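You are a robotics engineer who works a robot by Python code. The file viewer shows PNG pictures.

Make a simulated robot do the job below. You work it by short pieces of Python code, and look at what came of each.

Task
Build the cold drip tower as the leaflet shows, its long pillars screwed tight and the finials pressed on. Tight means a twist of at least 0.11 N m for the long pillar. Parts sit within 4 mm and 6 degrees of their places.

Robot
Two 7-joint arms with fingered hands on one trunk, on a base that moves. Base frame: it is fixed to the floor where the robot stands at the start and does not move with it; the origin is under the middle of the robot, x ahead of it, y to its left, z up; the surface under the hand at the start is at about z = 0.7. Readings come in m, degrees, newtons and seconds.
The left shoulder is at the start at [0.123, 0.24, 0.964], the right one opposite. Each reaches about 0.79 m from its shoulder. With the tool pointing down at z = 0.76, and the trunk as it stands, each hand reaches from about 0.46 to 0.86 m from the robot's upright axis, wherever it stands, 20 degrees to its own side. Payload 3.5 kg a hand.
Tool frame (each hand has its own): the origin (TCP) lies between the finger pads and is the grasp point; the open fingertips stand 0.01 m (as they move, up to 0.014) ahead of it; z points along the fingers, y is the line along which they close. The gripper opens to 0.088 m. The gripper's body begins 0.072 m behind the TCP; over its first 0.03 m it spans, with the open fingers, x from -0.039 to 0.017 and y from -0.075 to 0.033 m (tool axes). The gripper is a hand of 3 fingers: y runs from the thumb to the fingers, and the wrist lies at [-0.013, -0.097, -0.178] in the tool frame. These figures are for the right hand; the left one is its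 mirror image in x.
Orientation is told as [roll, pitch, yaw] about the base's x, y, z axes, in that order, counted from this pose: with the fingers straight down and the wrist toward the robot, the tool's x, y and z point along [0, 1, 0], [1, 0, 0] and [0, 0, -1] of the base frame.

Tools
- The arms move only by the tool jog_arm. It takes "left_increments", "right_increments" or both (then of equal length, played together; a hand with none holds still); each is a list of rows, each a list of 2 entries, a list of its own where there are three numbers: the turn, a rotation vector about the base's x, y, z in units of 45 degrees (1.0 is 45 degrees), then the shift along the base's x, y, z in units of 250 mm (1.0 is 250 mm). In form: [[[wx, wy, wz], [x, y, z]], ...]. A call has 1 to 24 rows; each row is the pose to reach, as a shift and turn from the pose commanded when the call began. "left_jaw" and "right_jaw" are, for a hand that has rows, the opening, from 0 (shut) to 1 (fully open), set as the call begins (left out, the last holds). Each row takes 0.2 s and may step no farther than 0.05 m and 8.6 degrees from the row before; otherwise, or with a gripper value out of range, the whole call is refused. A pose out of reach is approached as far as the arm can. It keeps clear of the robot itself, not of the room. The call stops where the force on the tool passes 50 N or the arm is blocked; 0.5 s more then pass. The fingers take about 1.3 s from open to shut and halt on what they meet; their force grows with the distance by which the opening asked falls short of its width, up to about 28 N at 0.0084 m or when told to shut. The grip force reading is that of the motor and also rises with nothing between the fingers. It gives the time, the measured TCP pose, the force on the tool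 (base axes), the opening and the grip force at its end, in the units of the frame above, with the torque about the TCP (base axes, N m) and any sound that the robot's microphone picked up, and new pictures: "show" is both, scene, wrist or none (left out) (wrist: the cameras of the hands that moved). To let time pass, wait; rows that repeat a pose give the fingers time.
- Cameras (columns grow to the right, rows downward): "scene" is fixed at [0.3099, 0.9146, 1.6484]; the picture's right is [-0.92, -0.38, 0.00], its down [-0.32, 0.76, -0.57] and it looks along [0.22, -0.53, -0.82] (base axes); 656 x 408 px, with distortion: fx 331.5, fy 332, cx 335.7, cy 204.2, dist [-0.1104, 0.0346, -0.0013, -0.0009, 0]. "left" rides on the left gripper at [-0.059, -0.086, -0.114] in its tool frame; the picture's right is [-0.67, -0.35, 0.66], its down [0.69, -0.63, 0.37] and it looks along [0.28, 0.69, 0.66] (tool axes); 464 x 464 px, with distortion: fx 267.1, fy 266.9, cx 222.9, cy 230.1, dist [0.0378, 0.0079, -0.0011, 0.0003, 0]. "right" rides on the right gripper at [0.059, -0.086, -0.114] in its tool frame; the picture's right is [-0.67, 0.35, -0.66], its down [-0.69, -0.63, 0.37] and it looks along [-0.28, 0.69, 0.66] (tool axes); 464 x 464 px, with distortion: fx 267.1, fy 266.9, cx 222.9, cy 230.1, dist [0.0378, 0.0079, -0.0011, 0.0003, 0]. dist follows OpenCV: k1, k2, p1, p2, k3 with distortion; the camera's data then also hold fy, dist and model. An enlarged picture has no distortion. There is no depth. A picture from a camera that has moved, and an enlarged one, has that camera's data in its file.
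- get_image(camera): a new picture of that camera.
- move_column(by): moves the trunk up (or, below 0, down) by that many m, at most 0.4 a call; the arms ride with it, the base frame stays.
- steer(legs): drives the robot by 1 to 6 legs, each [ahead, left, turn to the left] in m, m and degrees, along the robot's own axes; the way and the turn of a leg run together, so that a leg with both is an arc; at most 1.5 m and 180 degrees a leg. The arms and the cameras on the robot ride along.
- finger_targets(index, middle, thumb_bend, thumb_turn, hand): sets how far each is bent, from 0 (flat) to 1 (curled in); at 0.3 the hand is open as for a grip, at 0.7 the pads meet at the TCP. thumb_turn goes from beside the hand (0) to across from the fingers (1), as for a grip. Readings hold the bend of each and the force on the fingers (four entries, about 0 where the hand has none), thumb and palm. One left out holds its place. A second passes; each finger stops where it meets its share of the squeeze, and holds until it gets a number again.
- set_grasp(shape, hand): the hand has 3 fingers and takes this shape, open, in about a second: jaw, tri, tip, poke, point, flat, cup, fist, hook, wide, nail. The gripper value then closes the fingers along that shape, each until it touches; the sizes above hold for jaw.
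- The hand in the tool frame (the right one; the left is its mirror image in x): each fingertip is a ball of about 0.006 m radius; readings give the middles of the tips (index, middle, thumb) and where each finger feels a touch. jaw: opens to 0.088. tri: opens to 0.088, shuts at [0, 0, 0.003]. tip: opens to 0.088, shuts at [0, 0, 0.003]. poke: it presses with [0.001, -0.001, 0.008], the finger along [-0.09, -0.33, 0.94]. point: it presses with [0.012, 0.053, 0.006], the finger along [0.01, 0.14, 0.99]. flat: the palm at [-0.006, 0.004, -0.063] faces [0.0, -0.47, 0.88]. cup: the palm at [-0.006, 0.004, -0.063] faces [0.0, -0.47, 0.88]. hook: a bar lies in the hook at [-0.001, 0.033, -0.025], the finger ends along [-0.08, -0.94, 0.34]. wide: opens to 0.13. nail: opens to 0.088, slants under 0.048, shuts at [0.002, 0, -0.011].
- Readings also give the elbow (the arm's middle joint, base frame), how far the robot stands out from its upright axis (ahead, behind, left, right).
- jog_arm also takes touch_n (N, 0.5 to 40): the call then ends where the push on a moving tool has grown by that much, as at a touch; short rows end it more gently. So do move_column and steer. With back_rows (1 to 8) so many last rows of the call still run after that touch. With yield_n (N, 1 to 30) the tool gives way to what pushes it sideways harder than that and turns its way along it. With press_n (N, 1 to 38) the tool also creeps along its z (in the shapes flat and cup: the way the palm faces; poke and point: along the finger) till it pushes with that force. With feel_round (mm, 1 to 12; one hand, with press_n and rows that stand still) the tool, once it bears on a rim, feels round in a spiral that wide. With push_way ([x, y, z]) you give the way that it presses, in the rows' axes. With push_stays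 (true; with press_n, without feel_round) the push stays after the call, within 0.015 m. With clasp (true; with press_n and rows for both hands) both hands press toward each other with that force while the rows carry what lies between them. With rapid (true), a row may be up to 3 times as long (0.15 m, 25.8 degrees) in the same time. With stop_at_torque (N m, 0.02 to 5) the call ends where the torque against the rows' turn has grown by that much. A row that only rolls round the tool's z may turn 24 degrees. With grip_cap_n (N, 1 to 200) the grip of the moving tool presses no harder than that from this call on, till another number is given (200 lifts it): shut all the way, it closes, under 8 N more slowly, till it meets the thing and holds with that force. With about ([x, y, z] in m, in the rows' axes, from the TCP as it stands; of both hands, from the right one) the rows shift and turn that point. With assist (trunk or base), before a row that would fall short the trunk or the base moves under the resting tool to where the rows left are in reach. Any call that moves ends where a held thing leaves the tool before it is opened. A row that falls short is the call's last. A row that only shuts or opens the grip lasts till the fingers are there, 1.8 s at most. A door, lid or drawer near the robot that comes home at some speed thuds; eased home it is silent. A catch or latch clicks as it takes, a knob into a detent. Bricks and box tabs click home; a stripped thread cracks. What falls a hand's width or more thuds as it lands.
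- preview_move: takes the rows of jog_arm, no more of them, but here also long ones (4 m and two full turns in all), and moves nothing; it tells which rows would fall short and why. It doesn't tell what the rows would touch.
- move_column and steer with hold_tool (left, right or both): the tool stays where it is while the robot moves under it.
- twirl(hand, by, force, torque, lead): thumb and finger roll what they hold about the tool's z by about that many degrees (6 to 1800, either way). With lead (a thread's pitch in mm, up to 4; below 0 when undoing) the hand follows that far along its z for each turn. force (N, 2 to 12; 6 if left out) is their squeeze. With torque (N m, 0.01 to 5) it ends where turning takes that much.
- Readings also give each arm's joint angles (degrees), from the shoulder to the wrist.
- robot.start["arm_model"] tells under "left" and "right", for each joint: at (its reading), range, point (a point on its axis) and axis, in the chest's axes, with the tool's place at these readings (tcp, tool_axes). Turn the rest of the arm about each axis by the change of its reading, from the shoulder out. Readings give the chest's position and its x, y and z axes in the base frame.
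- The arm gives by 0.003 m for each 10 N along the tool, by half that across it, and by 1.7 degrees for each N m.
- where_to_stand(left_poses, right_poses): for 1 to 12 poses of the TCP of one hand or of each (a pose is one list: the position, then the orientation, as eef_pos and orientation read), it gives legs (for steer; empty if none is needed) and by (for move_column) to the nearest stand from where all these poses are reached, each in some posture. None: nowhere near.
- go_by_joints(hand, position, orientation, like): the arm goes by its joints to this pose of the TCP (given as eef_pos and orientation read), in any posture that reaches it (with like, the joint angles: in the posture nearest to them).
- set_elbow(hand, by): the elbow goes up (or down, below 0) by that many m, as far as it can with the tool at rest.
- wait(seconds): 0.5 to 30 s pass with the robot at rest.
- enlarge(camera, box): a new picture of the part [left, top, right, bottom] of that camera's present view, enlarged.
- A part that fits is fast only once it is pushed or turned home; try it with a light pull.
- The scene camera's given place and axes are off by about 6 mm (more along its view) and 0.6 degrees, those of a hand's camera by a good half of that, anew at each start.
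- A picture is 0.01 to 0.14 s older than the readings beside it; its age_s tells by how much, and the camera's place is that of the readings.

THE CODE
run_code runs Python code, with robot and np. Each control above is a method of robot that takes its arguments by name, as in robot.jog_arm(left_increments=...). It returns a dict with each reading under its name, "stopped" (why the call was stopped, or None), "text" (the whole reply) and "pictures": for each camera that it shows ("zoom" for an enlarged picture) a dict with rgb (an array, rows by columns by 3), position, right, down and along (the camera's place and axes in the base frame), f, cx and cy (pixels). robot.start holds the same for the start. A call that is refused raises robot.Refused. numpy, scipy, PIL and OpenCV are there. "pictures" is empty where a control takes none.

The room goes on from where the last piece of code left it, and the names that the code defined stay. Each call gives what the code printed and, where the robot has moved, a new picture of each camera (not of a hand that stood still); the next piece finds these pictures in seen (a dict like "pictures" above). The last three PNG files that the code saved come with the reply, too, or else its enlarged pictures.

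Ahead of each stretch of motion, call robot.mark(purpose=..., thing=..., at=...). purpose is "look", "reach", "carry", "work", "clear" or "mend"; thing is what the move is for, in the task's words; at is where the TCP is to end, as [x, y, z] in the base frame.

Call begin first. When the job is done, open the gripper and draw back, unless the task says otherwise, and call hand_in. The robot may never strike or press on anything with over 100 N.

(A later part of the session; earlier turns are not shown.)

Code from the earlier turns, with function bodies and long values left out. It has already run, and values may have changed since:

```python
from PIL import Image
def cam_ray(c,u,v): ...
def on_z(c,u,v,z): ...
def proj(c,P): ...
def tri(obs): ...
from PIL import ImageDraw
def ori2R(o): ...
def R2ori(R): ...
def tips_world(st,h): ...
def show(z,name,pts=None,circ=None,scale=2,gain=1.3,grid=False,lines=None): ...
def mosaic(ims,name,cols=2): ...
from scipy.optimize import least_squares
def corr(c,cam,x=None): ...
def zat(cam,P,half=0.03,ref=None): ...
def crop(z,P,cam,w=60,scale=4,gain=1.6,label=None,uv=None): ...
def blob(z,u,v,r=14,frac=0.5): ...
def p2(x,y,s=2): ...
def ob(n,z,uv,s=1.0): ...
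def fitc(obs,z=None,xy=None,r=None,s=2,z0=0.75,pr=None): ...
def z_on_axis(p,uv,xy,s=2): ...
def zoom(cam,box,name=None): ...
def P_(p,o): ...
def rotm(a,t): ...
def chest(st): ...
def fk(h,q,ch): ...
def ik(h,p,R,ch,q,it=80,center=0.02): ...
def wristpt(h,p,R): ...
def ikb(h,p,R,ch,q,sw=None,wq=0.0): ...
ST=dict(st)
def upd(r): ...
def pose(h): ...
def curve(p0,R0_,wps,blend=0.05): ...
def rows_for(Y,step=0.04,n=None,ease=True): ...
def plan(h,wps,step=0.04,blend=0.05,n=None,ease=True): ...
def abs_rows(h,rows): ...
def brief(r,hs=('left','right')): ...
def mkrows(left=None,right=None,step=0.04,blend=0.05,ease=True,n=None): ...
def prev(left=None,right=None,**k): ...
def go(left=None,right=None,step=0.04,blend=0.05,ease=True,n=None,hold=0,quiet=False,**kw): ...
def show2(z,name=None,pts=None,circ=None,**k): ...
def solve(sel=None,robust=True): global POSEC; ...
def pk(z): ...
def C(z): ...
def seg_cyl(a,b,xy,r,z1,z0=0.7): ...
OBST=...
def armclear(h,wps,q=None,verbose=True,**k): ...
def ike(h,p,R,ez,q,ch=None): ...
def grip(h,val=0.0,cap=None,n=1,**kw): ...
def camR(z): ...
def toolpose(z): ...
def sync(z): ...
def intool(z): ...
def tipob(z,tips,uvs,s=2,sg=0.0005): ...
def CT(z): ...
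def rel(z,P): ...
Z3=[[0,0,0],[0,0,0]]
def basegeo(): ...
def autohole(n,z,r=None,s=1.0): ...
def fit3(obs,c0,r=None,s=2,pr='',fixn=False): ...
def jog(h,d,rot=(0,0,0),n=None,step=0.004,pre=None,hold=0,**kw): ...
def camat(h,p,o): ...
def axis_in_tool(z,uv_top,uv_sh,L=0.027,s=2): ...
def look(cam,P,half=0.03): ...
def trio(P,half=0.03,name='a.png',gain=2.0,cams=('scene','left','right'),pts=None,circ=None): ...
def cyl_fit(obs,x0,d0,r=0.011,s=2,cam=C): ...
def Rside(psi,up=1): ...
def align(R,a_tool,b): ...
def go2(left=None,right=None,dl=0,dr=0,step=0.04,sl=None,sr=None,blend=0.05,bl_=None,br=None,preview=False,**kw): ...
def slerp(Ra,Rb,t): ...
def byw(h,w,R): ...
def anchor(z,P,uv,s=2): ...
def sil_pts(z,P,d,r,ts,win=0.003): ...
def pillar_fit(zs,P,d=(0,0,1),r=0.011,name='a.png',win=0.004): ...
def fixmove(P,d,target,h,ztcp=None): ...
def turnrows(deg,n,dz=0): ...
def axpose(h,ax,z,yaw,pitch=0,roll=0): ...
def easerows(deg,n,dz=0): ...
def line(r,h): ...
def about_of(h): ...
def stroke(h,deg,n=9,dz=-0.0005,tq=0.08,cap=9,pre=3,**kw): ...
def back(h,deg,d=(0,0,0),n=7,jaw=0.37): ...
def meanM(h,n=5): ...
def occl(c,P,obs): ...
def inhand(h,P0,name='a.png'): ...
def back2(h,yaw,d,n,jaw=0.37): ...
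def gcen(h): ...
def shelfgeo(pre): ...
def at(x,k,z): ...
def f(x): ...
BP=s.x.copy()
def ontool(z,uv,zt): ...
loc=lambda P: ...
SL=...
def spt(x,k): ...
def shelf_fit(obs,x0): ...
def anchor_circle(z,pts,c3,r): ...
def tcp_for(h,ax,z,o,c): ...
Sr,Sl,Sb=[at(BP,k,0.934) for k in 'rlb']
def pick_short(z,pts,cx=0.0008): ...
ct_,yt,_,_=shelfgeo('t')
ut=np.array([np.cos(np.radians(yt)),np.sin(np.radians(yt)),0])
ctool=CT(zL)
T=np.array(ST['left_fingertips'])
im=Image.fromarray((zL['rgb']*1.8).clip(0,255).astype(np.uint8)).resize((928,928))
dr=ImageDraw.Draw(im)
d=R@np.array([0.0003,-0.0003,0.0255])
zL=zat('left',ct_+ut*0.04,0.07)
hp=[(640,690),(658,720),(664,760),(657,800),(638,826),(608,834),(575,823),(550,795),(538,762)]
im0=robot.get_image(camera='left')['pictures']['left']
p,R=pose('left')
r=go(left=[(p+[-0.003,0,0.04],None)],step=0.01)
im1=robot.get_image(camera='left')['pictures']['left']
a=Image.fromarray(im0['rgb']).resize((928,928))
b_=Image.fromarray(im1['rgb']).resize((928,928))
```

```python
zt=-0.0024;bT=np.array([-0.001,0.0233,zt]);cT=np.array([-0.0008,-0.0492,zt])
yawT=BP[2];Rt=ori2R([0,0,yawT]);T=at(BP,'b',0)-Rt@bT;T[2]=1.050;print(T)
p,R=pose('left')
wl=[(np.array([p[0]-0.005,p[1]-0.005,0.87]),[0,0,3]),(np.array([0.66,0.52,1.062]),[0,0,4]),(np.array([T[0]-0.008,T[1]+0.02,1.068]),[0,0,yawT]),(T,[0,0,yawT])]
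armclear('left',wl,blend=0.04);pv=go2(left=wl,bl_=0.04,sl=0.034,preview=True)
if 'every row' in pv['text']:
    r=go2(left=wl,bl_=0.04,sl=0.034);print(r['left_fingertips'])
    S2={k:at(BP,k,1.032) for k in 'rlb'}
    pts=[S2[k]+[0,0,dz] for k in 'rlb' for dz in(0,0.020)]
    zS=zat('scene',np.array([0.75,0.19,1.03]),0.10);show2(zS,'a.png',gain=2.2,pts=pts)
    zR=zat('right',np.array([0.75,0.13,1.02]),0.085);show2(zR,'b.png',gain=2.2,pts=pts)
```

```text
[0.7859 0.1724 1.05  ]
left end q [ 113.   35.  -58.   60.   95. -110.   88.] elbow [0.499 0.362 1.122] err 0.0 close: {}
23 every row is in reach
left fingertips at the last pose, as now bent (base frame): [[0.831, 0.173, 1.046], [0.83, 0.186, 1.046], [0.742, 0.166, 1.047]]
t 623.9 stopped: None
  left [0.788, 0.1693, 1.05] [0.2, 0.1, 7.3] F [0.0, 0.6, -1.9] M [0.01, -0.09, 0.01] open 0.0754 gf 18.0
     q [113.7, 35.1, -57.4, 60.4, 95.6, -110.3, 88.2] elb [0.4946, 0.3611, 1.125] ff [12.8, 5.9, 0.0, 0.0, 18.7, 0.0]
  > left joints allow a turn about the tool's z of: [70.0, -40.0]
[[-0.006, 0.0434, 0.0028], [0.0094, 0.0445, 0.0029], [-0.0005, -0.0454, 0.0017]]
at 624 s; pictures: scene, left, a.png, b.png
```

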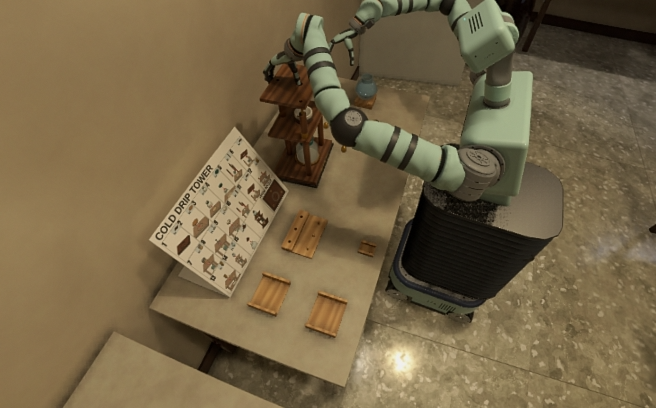

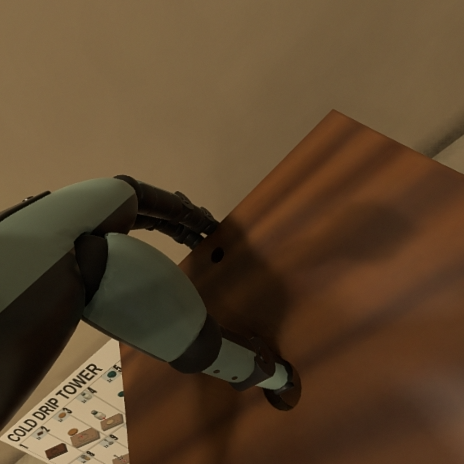

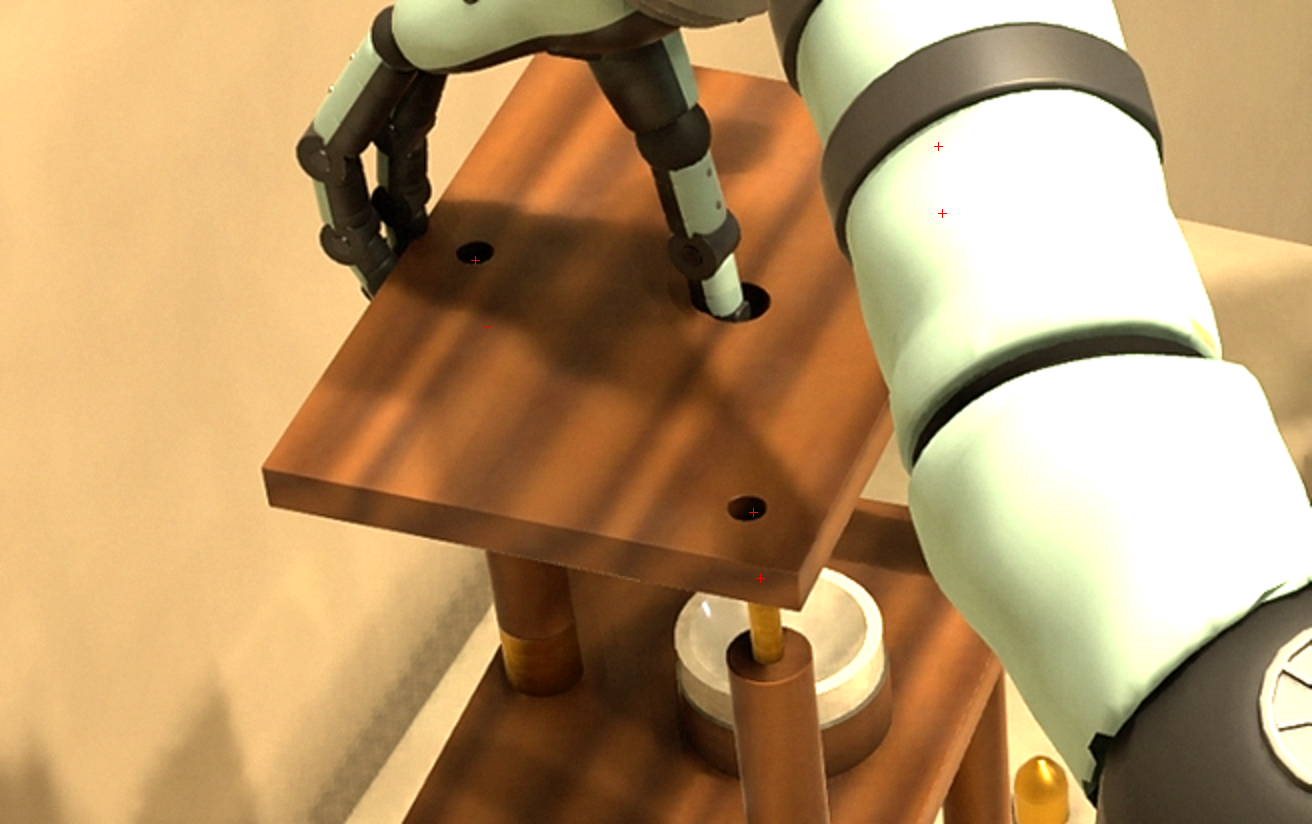

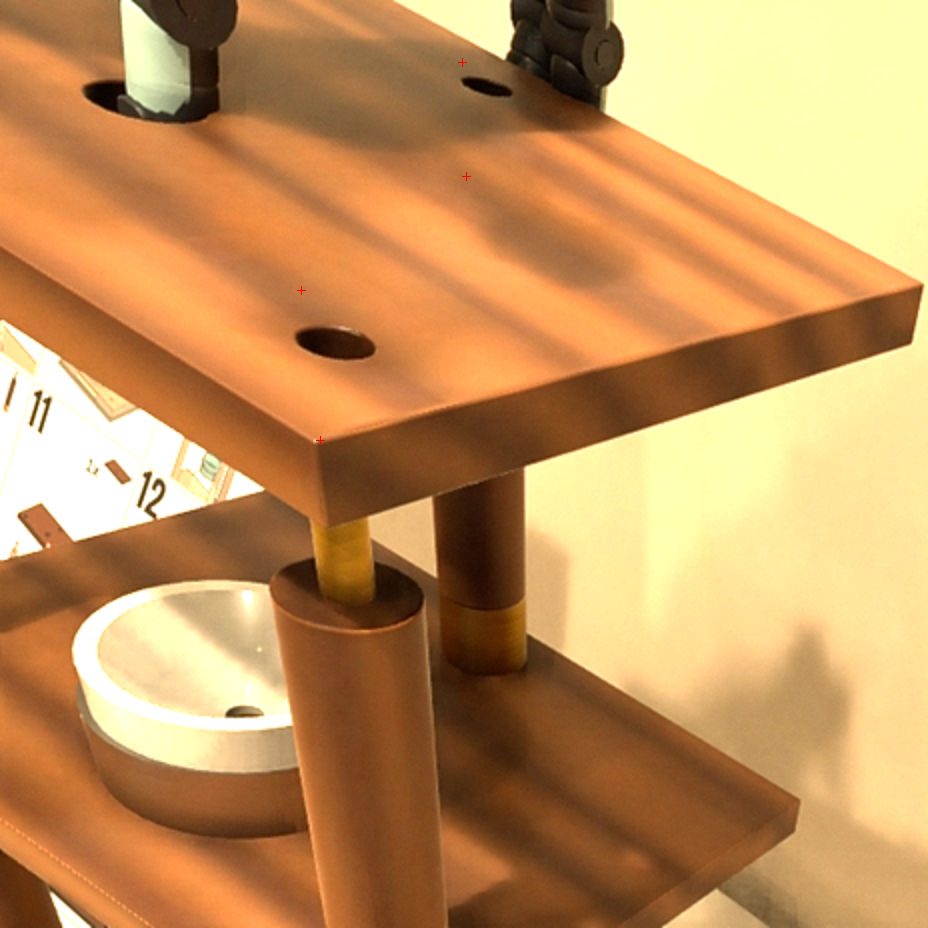

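```python
print('scene l',proj(C(zS),at(BP,'l',1.009))[0]*2+.5,'right r',proj(C(zR),at(BP,'r',1.009))[0]*2+.5,'mid fr',proj(C(zR),at(BP,SL['fr'],0.916))[0]*2+.5)
print(anchor(zR,at(BP,'r',1.009),(347.5,594)),'mid fr',proj(C(zR),at(BP,SL['fr'],0.916))[0]*2+.5,'back foot',proj(C(zR),at(BP,'b',0.916))[0]*2+.5)
print(anchor(zS,at(BP,'l',1.009),(769.5,655)))
X=shelf_fit([(zS,{'b':(475,253),'l':(747,508.5),'fl':(262,468),'nl':(800,572),'c':(730,301.5)},1),(zR,{'b':(486,87),'r':(336,343),'fr':(923,286),'nr':(318,442),'c':(151,101)},0.5)],np.array([BP[0],BP[1],1.052,0,0,BP[2]]))
for k in 'rlb': print(k,((spt(X,k)-S2[k])*1000).round(1))
```

```text
scene l [769.0616 651.8356] right r [339.4182 585.6201] mid fr [805.0813 798.105 ]
[-0.0005  0.001   0.001 ] mid fr [808.6072 802.4081] back foot [488.8338 657.7242]
[ 0.0003 -0.0004  0.0006]
shelf [ 0.7399  0.1625  1.0497  1.1443 -0.8827  6.8849] res [-0.6  1.3  0.  -0.5 -1.   0.3 -0.6 -0.1  2.9  0.8  0.9 -0.5  0.9  0.   1.6 -0.6 -0.1  0.2 -0.9 -0.6]
r [ 1.8 -2.6 15.7]
l [ 3.  -2.4 18.8]
b [ 2.5 -3.3 18.8]
at 624 s; pictures: none, as the robot has not moved
```

```python
p,R=pose('left');ab=list(map(float,R@cT))
r=jog('left',[-0.0024,0.0028,-0.032],[-0.8,0.6,0.35],step=0.0025,pre=0.15,touch_n=4,about=ab)
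zS=zat('scene',np.array([0.75,0.19,1.01]),0.10);show2(zS,'a.png',gain=2.2)
zR=zat('right',np.array([0.75,0.13,1.01]),0.085);show2(zR,'b.png',gain=2.2)
```

```text
t 627.2 stopped: stopped in row 13 (left hand): the force on the tool changed by as much as was asked; the commanded pose now lies on the row's line, as far along as the tool got
  left [0.786, 0.1734, 1.0204] [-0.5, 0.9, 7.7] F [-0.4, 0.1, -0.4] M [0.02, 0.06, -0.02] open 0.0754 gf 18.3
     q [110.1, 36.6, -57.9, 64.7, 94.4, -108.7, 90.6] elb [0.5016, 0.372, 1.1085] ff [12.9, 6.1, 0.1, 0.0, 18.6, 0.1]
  > left joints allow a turn about the tool's z of: [80.0, -50.0]
  > stopped in row 13 (left hand): the force on the tool changed by as much as was asked; the commanded pose now lies on the row's line, as far along as the tool got
at 627 s; pictures: scene, left, a.png, b.png
```

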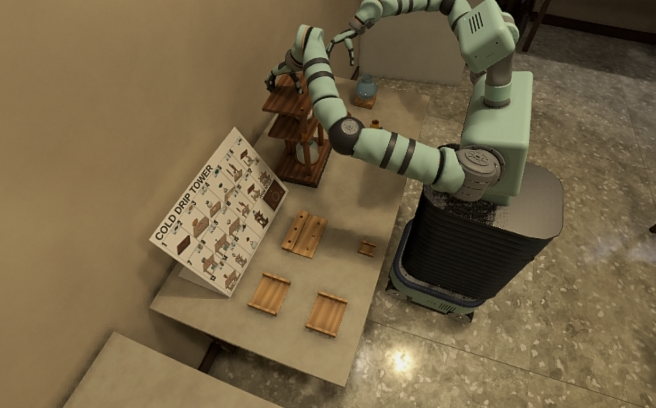

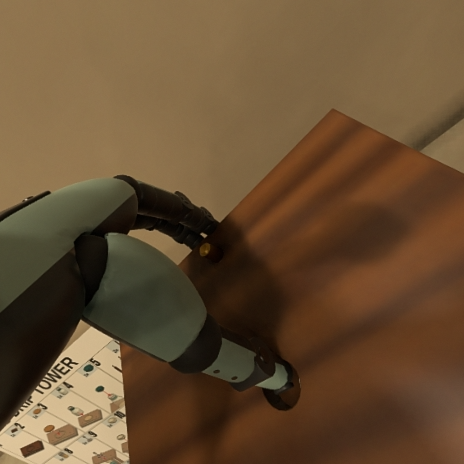

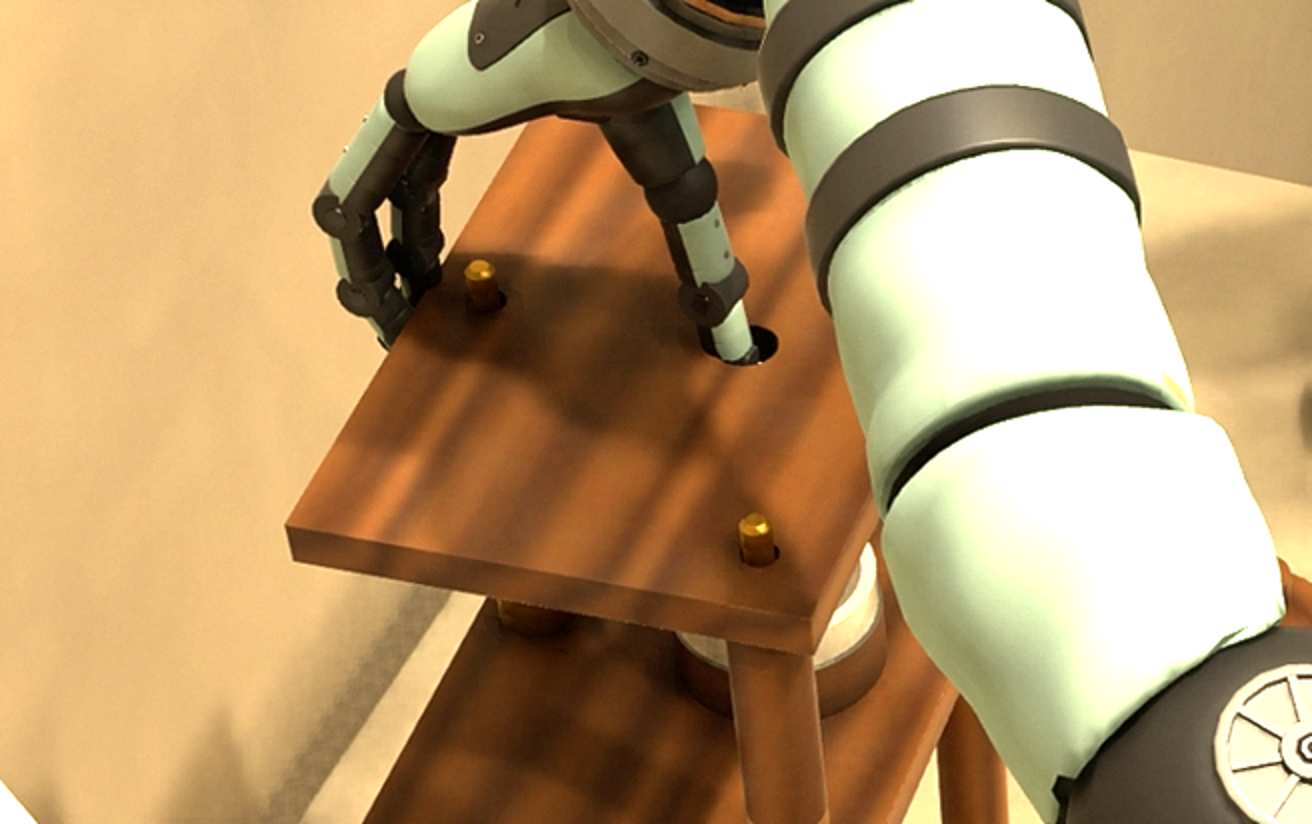

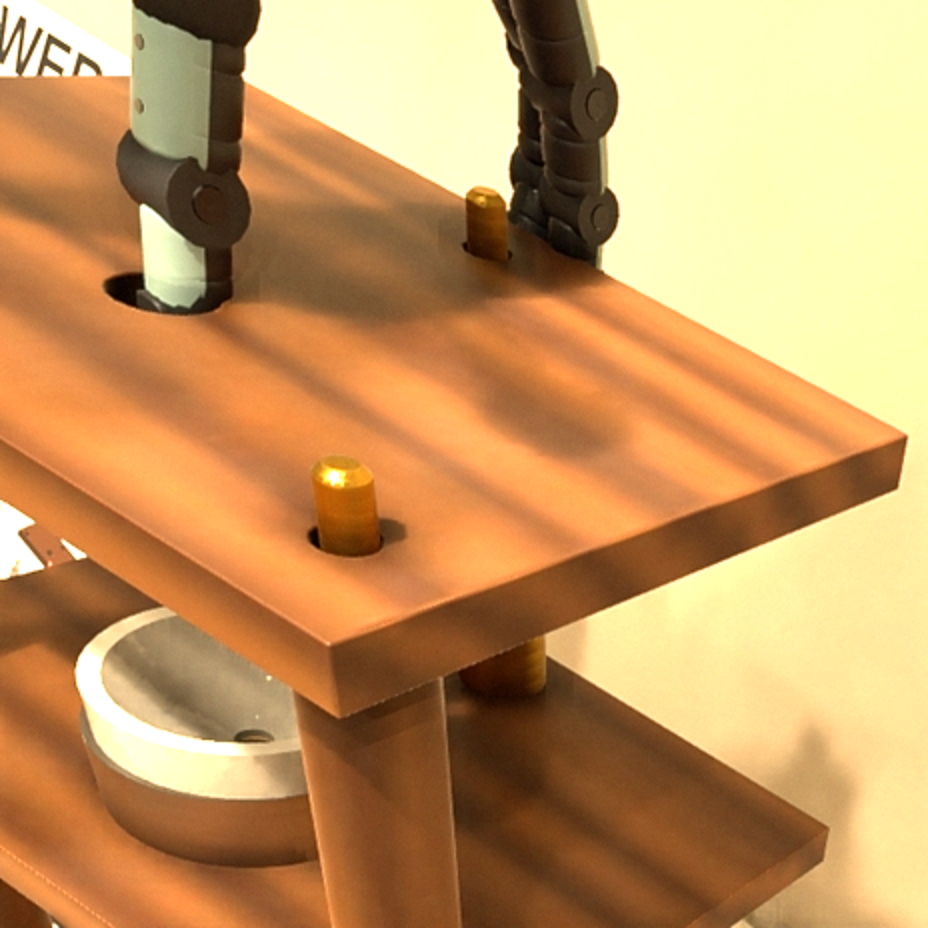

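```python
OBST['tower']=((0.757,0.168),0.105,1.033)
for k in('Q1','Q2','Q3','P1','P2','P3','shelf','carafe'): OBST.pop(k,None)
OBST['cr']=(at(BP,[-0.04,-0.088],0)[:2],0.014,1.033);OBST['cl']=(at(BP,[-0.04,0.088],0)[:2],0.014,1.033)
zF=zat('scene',np.array([0.68,0.0,0.715]),0.07);show2(zF,'a.png',gain=2)
zF2=zat('right',np.array([0.66,0.01,0.715]),0.09);show2(zF2,'b.png',gain=2)
F1=np.array([0.632,0.056])
p,R=pose('left')
for o in ([0,0,-33],[0,0,-45],[0,0,-20]):
    wl=[(np.array([p[0],p[1],1.065]),[0,0,7]),(np.array([0.63,0.11,1.07]),[0,0,-15]),(np.array([0.605,0.07,0.93]),[0,0,(o[2]-15)/2]),(np.array([0.625,0.058,0.80]),o),(np.array([F1[0],F1[1],0.745]),o),(np.array([F1[0],F1[1],0.715]),o)]
    q=armclear('left',wl,blend=0.025);go2(left=wl,bl_=0.025,preview=True)
ch=chest(ST)
for o in([0,0,-10],[0,-5,-10]):
  for z in (1.035,1.06):
    qq,e,ea,pts=ikb('left',np.array([Sb[0],Sb[1],z]),ori2R(o),ch,np.radians(ST['left_joint angles']),None,0.002);print(o,z,np.degrees(qq).round(),e,np.linalg.norm(pts[5]-pts[1]))
```

```text
left end q [ 75.  29. -68.  94.  57. -75.  72.] elbow [0.469 0.392 0.91 ] err 0.0 close: {('hand', 'tower'): np.float64(0.033)}
17 every row is in reach
left fingertips at the last pose, as now bent (base frame): [[0.663, 0.029, 0.711], [0.672, 0.041, 0.711], [0.593, 0.082, 0.711]]
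left end q [ 71.  29. -63.  93.  62. -70.  51.] elbow [0.461 0.398 0.898] err 0.0 close: {('fore', 'tower'): np.float64(0.031), ('hand', 'tower'): np.float64(0.026)}
17 every row is in reach
left fingertips at the last pose, as now bent (base frame): [[0.657, 0.023, 0.711], [0.668, 0.033, 0.711], [0.599, 0.089, 0.711]]
left end q [ 79.  28. -73.  95.  56. -83.  93.] elbow [0.479 0.379 0.926] err 0.0 close: {('hand', 'tower'): np.float64(0.04)}
17 every row is in reach
left fingertips at the last pose, as now bent (base frame): [[0.669, 0.037, 0.711], [0.675, 0.051, 0.711], [0.588, 0.073, 0.711]]
[0, 0, -10] 1.035 [110.  35. -52.  54.  93. -97.  60.] 2.152289450635163e-05 0.5487700811072994
[0, 0, -10] 1.06 [113.  34. -52.  50.  95. -99.  59.] 2.7238033927862384e-05 0.5561682960570313
[0, -5, -10] 1.035 [107.  38. -53.  62.  89. -93.  63.] 1.3734251763131894e-05 0.5319604187893188
[0, -5, -10] 1.06 [110.  37. -52.  59.  90. -95.  62.] 1.6529797754047582e-05 0.5392038732037076
at 627 s; pictures: scene, a.png, b.png
```

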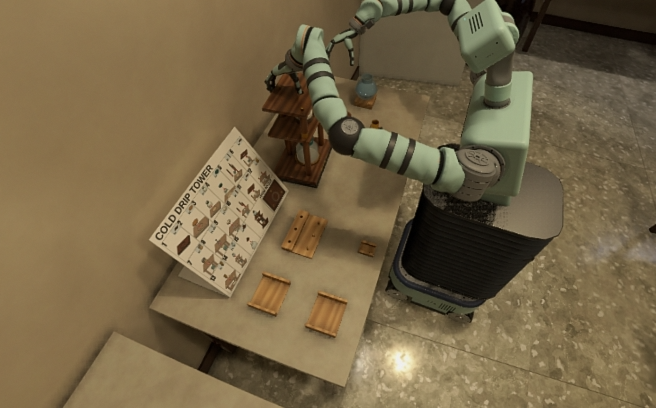

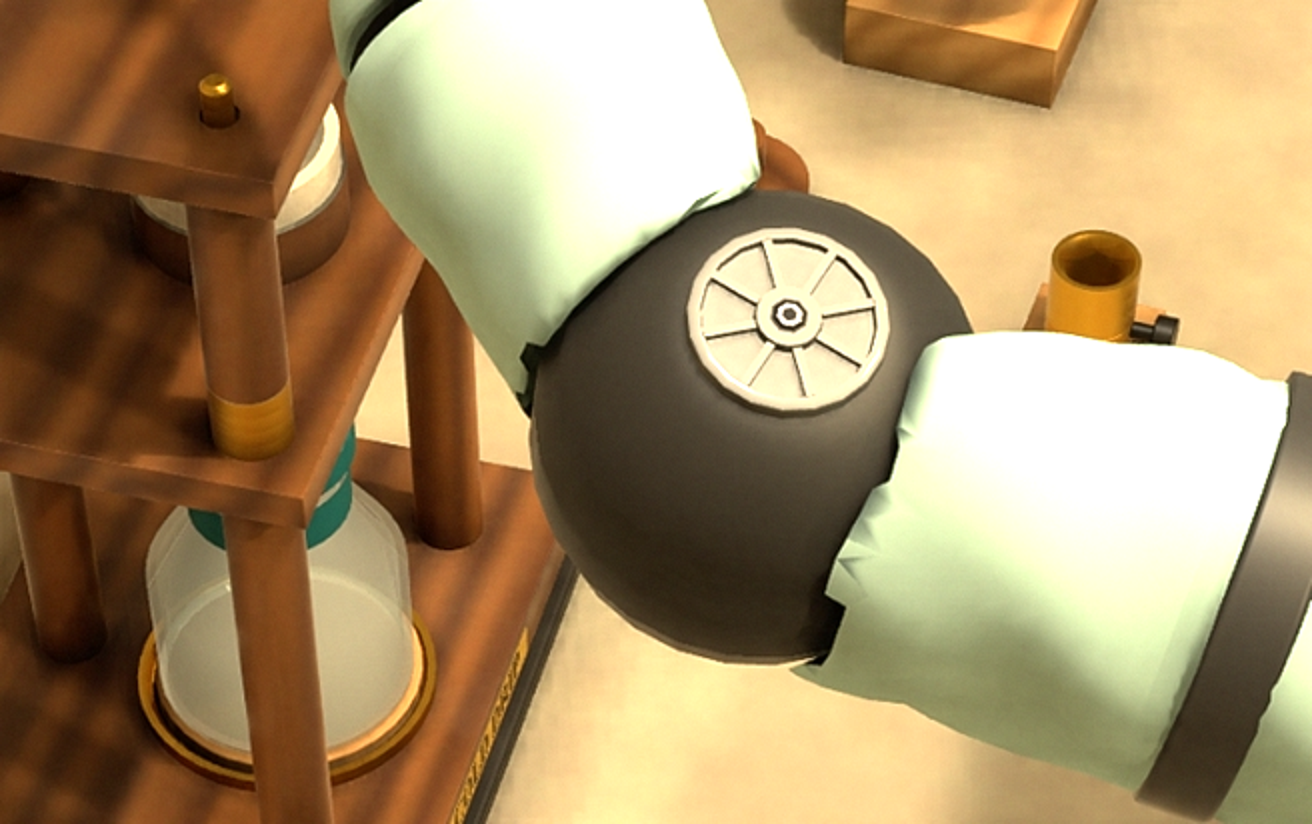

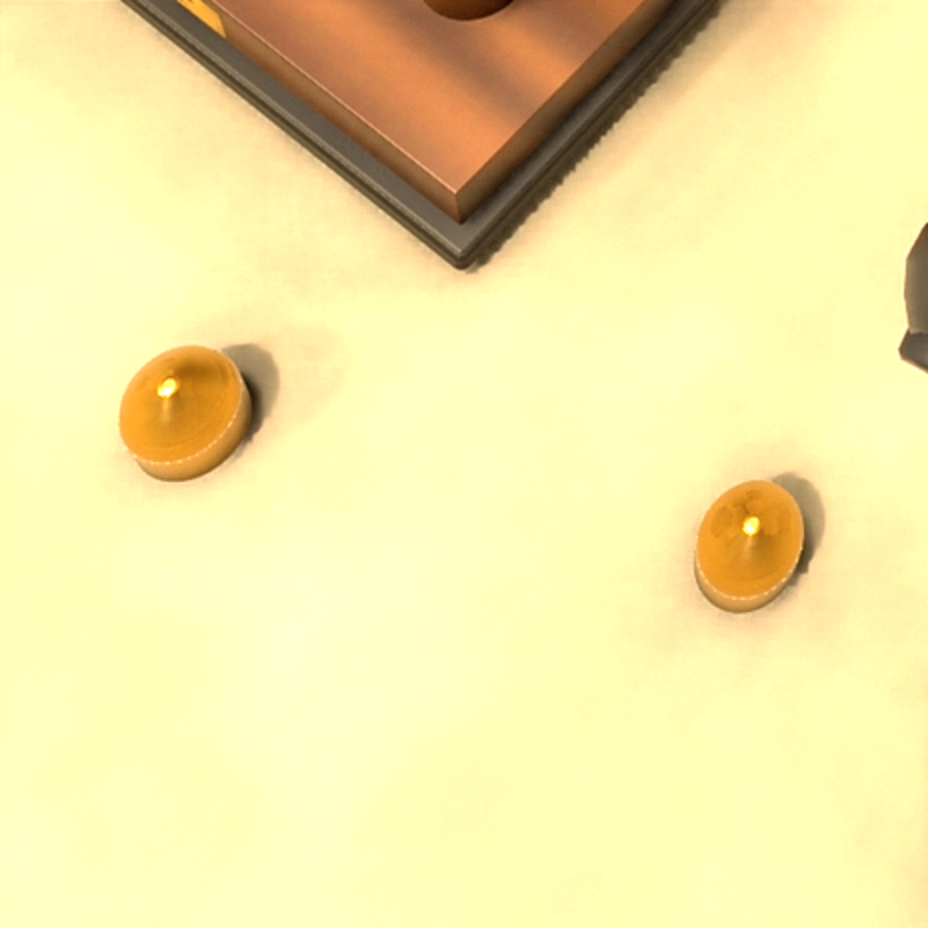

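```python
print(on_z(C(zF2),*p2(168,388),0.726),on_z(C(zF2),*p2(750,525),0.726))
robot.mark(purpose='clear',thing='top shelf',at=[0.786,0.173,1.06])
rows=[Z3]*2+[[[0,0,0],[0,0,dz/.25]] for dz in(0.008,0.024,0.042)]
r=upd(robot.jog_arm(left_increments=rows,left_jaw=1.0));brief(r,['left'])
o=[0,0,-30]
wl=[(np.array([0.63,0.11,1.07]),[0,0,-15]),(np.array([0.605,0.07,0.93]),[0,0,-24]),(np.array([0.625,0.058,0.80]),o),(np.array([F1[0],F1[1],0.745]),o)]
robot.mark(purpose='reach',thing='finial',at=[0.632,0.056,0.715])
r=go2(left=wl,bl_=0.025,left_jaw=0.38)
zs=trio(np.array([*F1,0.715]),0.03,cams=('left','right'),pts=[(*F1,0.726)],circ=[((*F1,0.70),0.010)])
zT=zat('scene',np.array([0.75,0.17,1.01]),0.11);show2(zT,'c.png',gain=2)
```

```text
[0.6343 0.0557 0.726 ] [ 0.6869 -0.0384  0.726 ]
t 630.3 stopped: None
  left [0.7849, 0.1759, 1.0604] [-0.5, 0.8, 7.7] F [-0.2, -0.8, 0.0] M [0.01, 0.01, 0.03] open 0.0836 gf 0.0
     q [114.5, 35.8, -56.5, 59.9, 97.5, -112.1, 88.7] elb [0.4975, 0.3617, 1.1305] ff [0.1, 0.0, 0.0, 0.0, 0.0, 0.0]
  > left joints allow a turn about the tool's z of: [70.0, -40.0]
t 634.1 stopped: None
  left [0.6319, 0.0568, 0.7461] [0.0, -0.1, -29.9] F [-0.4, -0.6, 0.3] M [0.03, -0.04, -0.01] open 0.0339 gf 0.1
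     q [76.2, 29.8, -64.9, 98.5, 60.3, -83.3, 78.3] elb [0.4717, 0.3922, 0.9208] ff [0.0, 0.0, 0.0, 0.1, 0.0, 0.0]
  > left joints allow a turn about the tool's z of: [120.0, -80.0]
at 634 s; pictures: scene, left, a.png, b.png, c.png
```

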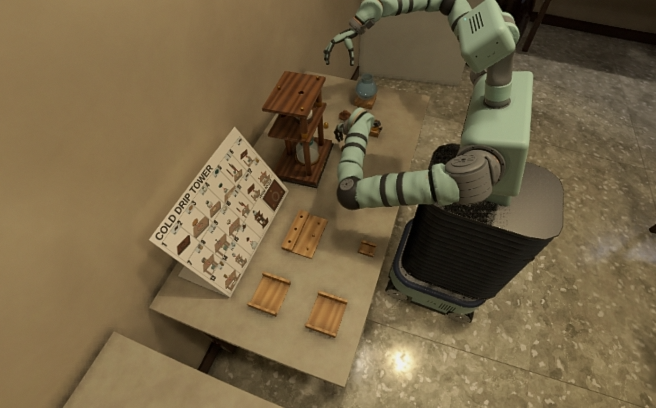

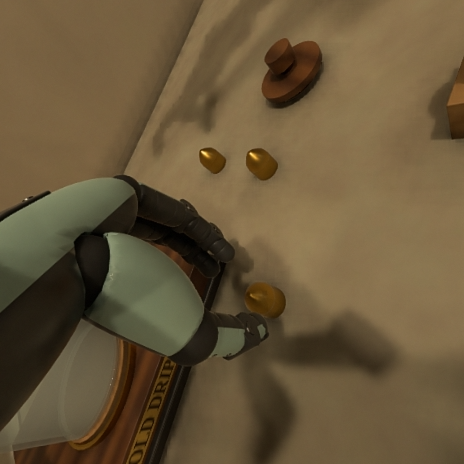

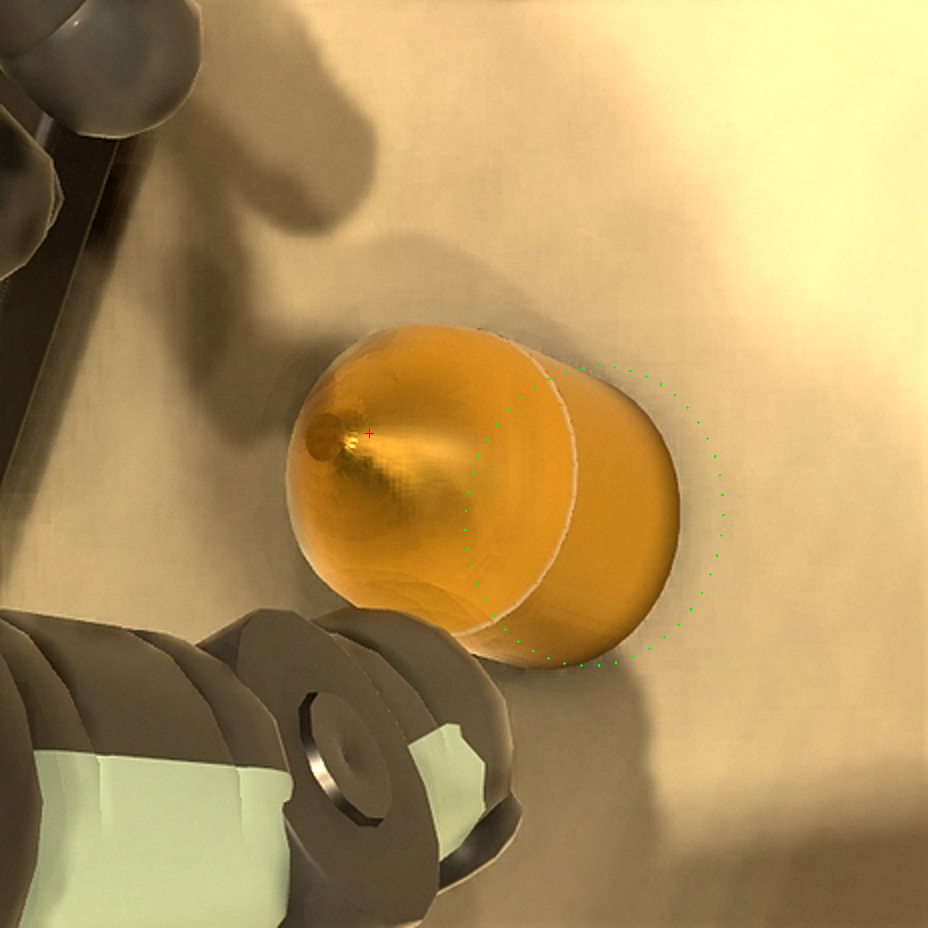

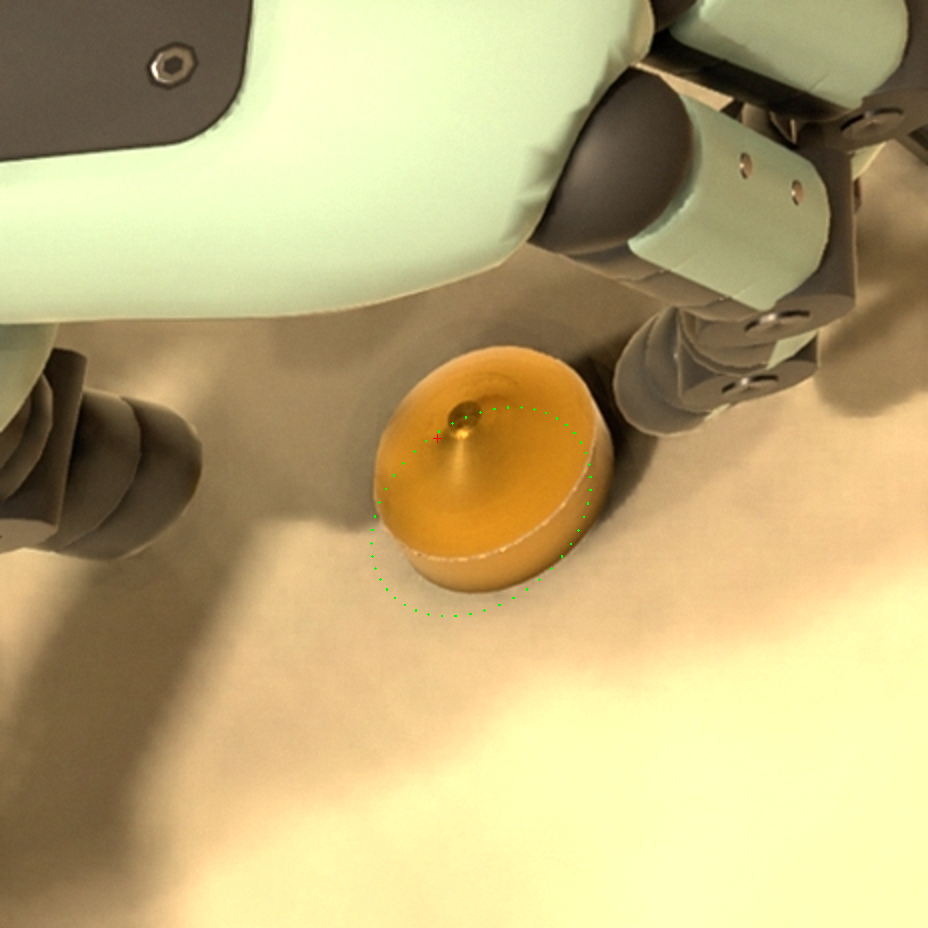

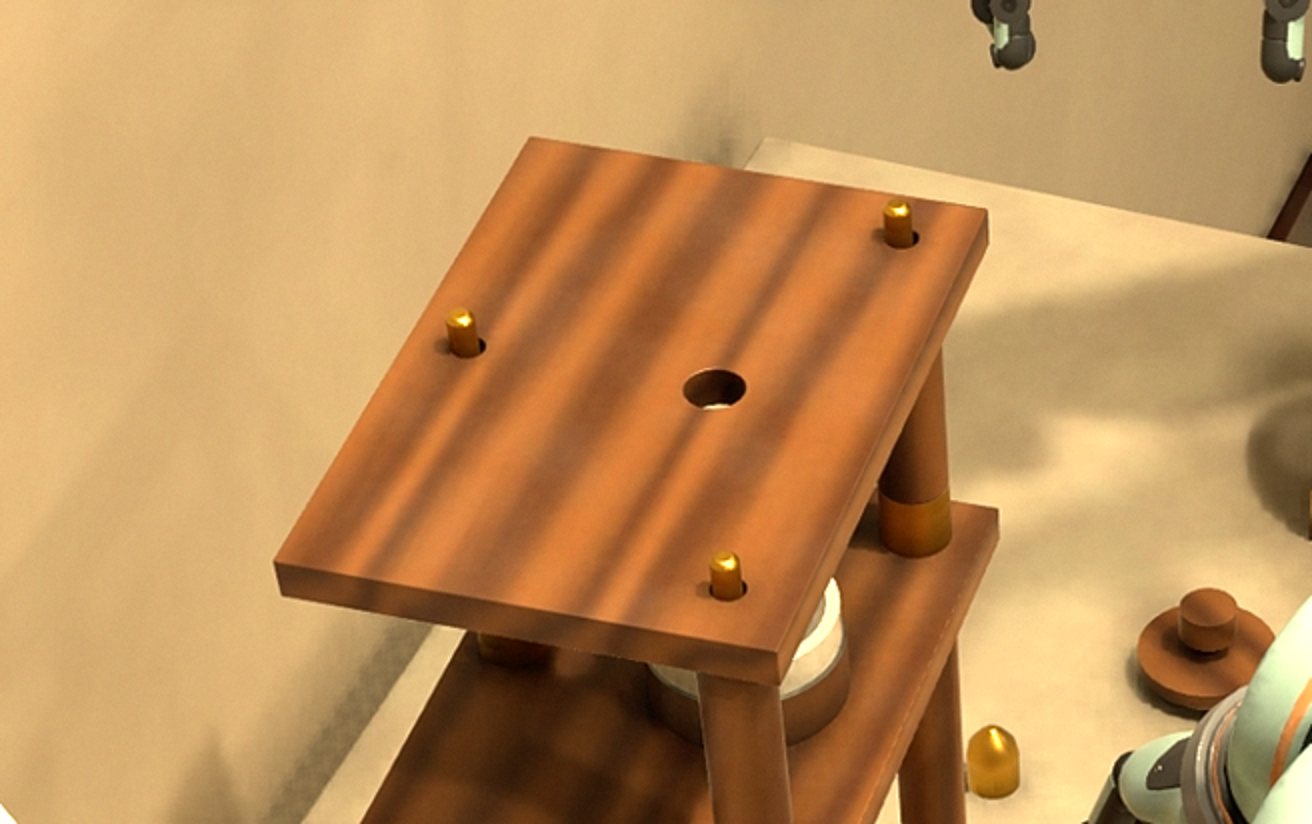

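```python
z=zs['left']
bot=[(620,393),(655,425),(675,470),(679,520),(665,585),(630,635),(585,663),(550,669)]
ring=[(490,333),(540,365),(568,415),(577,470),(566,540),(535,590),(495,622),(460,635)]
xb=fitc([(z,bot)],z=0.70,pr='bottom');xr=fitc([(z,ring)],xy=xb,z0=0.715,pr='ring')
tip=tri([(C(z),*p2(324,437)),(C(zs['right']),*p2(464,415))]);print(tip)
print(rel(z,xb[:3]),rel(z,on_z(C(z),*p2(324,437),0.726)),toolpose(z)[0])
X=shelf_fit([(zT,{'b':(467,347),'l':(728,589),'r':(901,238),'fl':(274,562),'nl':(777,653),'fr':(530,137),'nr':(988,210),'c':(714.5,388)},1)],np.array([BP[0],BP[1],1.021,0,0,BP[2]]))
for k,uv in (('b',(460,314)),('l',(724,557)),('r',(897,203))): print(k,on_z(C(zT),*p2(*uv),1.032),at(BP,k,1.032))
```

```text
bottom [0.6347 0.0576 0.7    0.0099] rms mm 0.05
ring [0.6347 0.0576 0.7132 0.01  ] rms mm 0.08
(array([0.635 , 0.057 , 0.7257]), [0.0006297818645352792, 0.0006297818645352917])
[0.0025 0.0028 0.0461] [0.0027 0.0032 0.0201] [0.6309 0.0567 0.7461]
shelf [ 0.7379  0.1636  1.0198 -0.1976 -0.0406  7.2072] res [ 0.8  0.5 -0.1  0.4  0.1  0.3 -0.4 -0.4  0.  -0.6 -0.4 -0.4 -0.2 -0.6 -0.   0.7]
b [0.8092 0.1744 1.032 ] [0.8091 0.1744 1.032 ]
l [0.6972 0.2393 1.032 ] [0.6978 0.2388 1.032 ]
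r [0.7181 0.0833 1.032 ] [0.7177 0.0839 1.032 ]
at 634 s; pictures: none, as the robot has not moved
```

```python
p,R=pose('left');d=R@np.array([0.0026-0.0012,0.003,0.0331]);print(d)
r=jog('left',d,n=5,pre=0.5)
r=grip('left',0.0,10,n=3);print(r['left_touch'],r['left_mean force']);c=gcen('left')
zL=zat('left',np.array([0.635,0.057,0.712]),0.03);show2(zL,'a.png',gain=2)
p,R=pose('left');of=[0,0,-10];Pf=tcp_for('left',Sb,1.032+0.005+0.013,of,(0.002,0))
wl=[(p+[-0.003,0,0.05],[0,0,-30]),(np.array([0.605,0.07,0.93]),[0,0,-25]),(np.array([0.63,0.11,1.07]),[0,0,-18]),(Pf+[-0.02,-0.006,0.018],of),(Pf,of)]
armclear('left',wl,blend=0.025);pv=go2(left=wl,bl_=0.025,sl=0.036,preview=True)
```

```text
[ 0.0033 -0.0003 -0.0331]
t 635.5 stopped: None
  left [0.6345, 0.0539, 0.7118] [0.0, 0.0, -29.9] F [0.0, 0.0, 0.5] M [-0.05, -0.02, -0.02] open 0.0339 gf 0.0
     q [73.5, 28.0, -66.3, 94.5, 55.5, -78.6, 75.8] elb [0.4647, 0.3875, 0.9035] ff [0.1, 0.0, 0.1, 0.0, 0.1, 0.0]
  > left joints allow a turn about the tool's z of: [110.0, -90.0]
t 637.2 stopped: None
  left [0.6345, 0.0541, 0.712] [0.0, -0.1, -29.9] F [-0.1, -0.1, -0.2] M [0.03, -0.03, -0.02] open 0.0122 gf 7.5
     q [73.5, 28.0, -66.3, 94.5, 55.5, -78.6, 75.8] elb [0.4645, 0.3882, 0.9015] ff [3.0, 3.1, 0.0, 0.0, 6.4, 0.1]
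  > left joints allow a turn about the tool's z of: [110.0, -90.0]
   tips [[-0.0047, 0.0125, 0.003], [0.0096, 0.0104, 0.0037], [-0.0005, -0.0134, 0.0033]]
[[-0.0031, 0.0089, 0.0032], [0.0068, 0.0091, 0.0043], [-0.0005, -0.0094, 0.002]] [0.01, 0.12, 0.13]
grip centre mm [0.8 0.1] thumb x -0.5 r 13.6
left end q [111.  33. -51.  51.  93. -99.  59.] elbow [0.501 0.355 1.113] err 0.0 close: {('hand', 'tower'): np.float64(0.035)}
18 every row is in reach
left fingertips at the last pose, as now bent (base frame): [[0.82, 0.166, 1.047], [0.822, 0.181, 1.046], [0.796, 0.174, 1.047]]
at 637 s; pictures: scene, left, a.png
```

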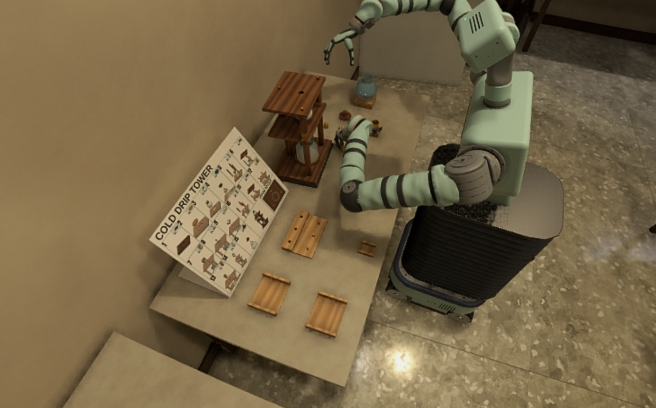

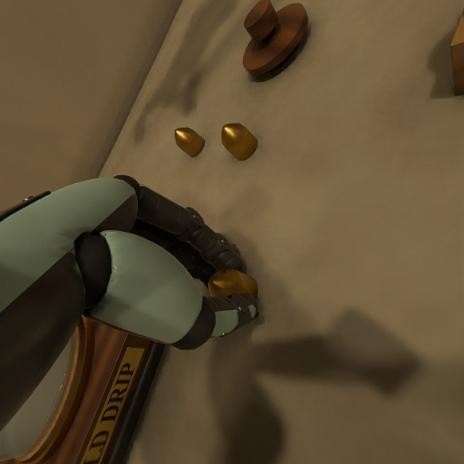

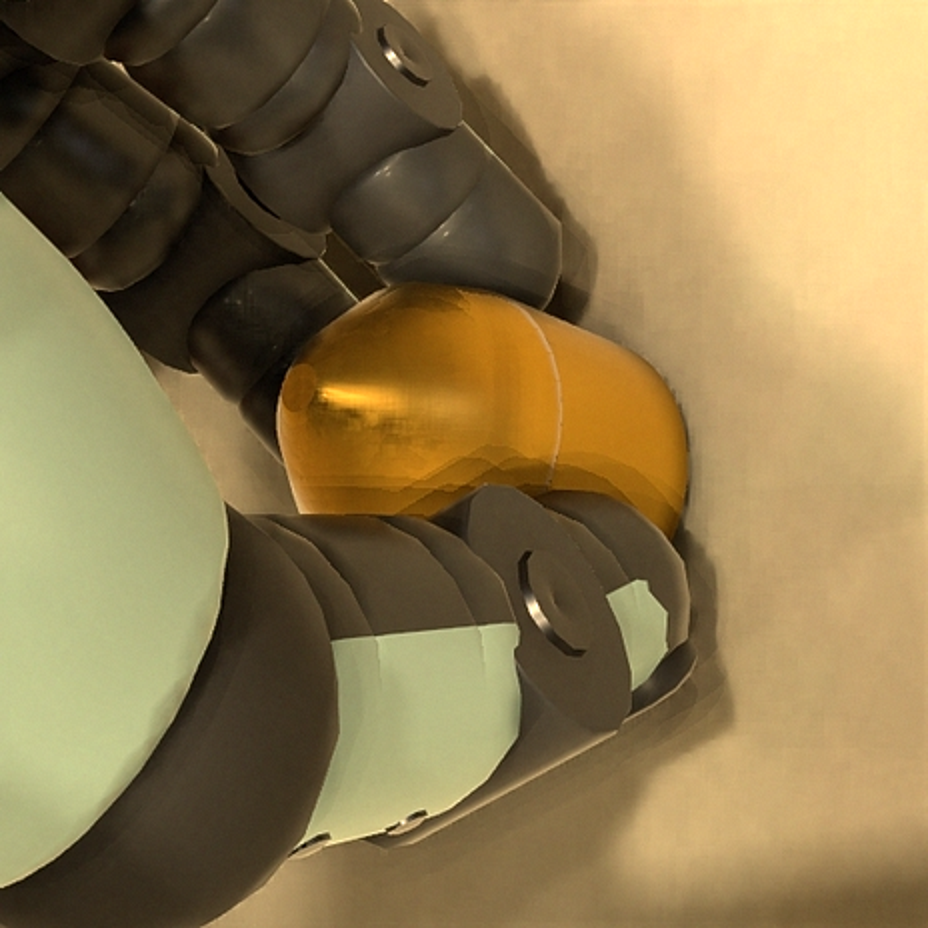

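```python
robot.mark(purpose='carry',thing='finial',at=[0.809,0.174,1.034])
r=go2(left=wl,bl_=0.025,sl=0.036);gcen('left')
U={k:at(BP,k,1.032) for k in 'rlb'}
zs=trio(U['b']+[0,0,0.008],0.03,pts=[U['b']],circ=[(U['b']-[0,0,0.0115],0.005)])
```

```text
t 642.0 stopped: None
  left [0.8093, 0.1734, 1.0519] [0.0, -0.1, -10.0] F [0.2, -0.7, -0.7] M [0.0, -0.01, -0.01] open 0.0116 gf 7.2
     q [110.6, 33.4, -48.9, 52.7, 92.3, -100.7, 60.3] elb [0.5031, 0.36, 1.1115] ff [5.0, 5.8, 0.0, 0.0, 6.3, 0.0]
  > left joints allow a turn about the tool's z of: [40.0, -50.0]
grip centre mm [1.2 0.5] thumb x 0.0 r 13.4
at 642 s; pictures: scene, left, a.png, b.png, c.png
```

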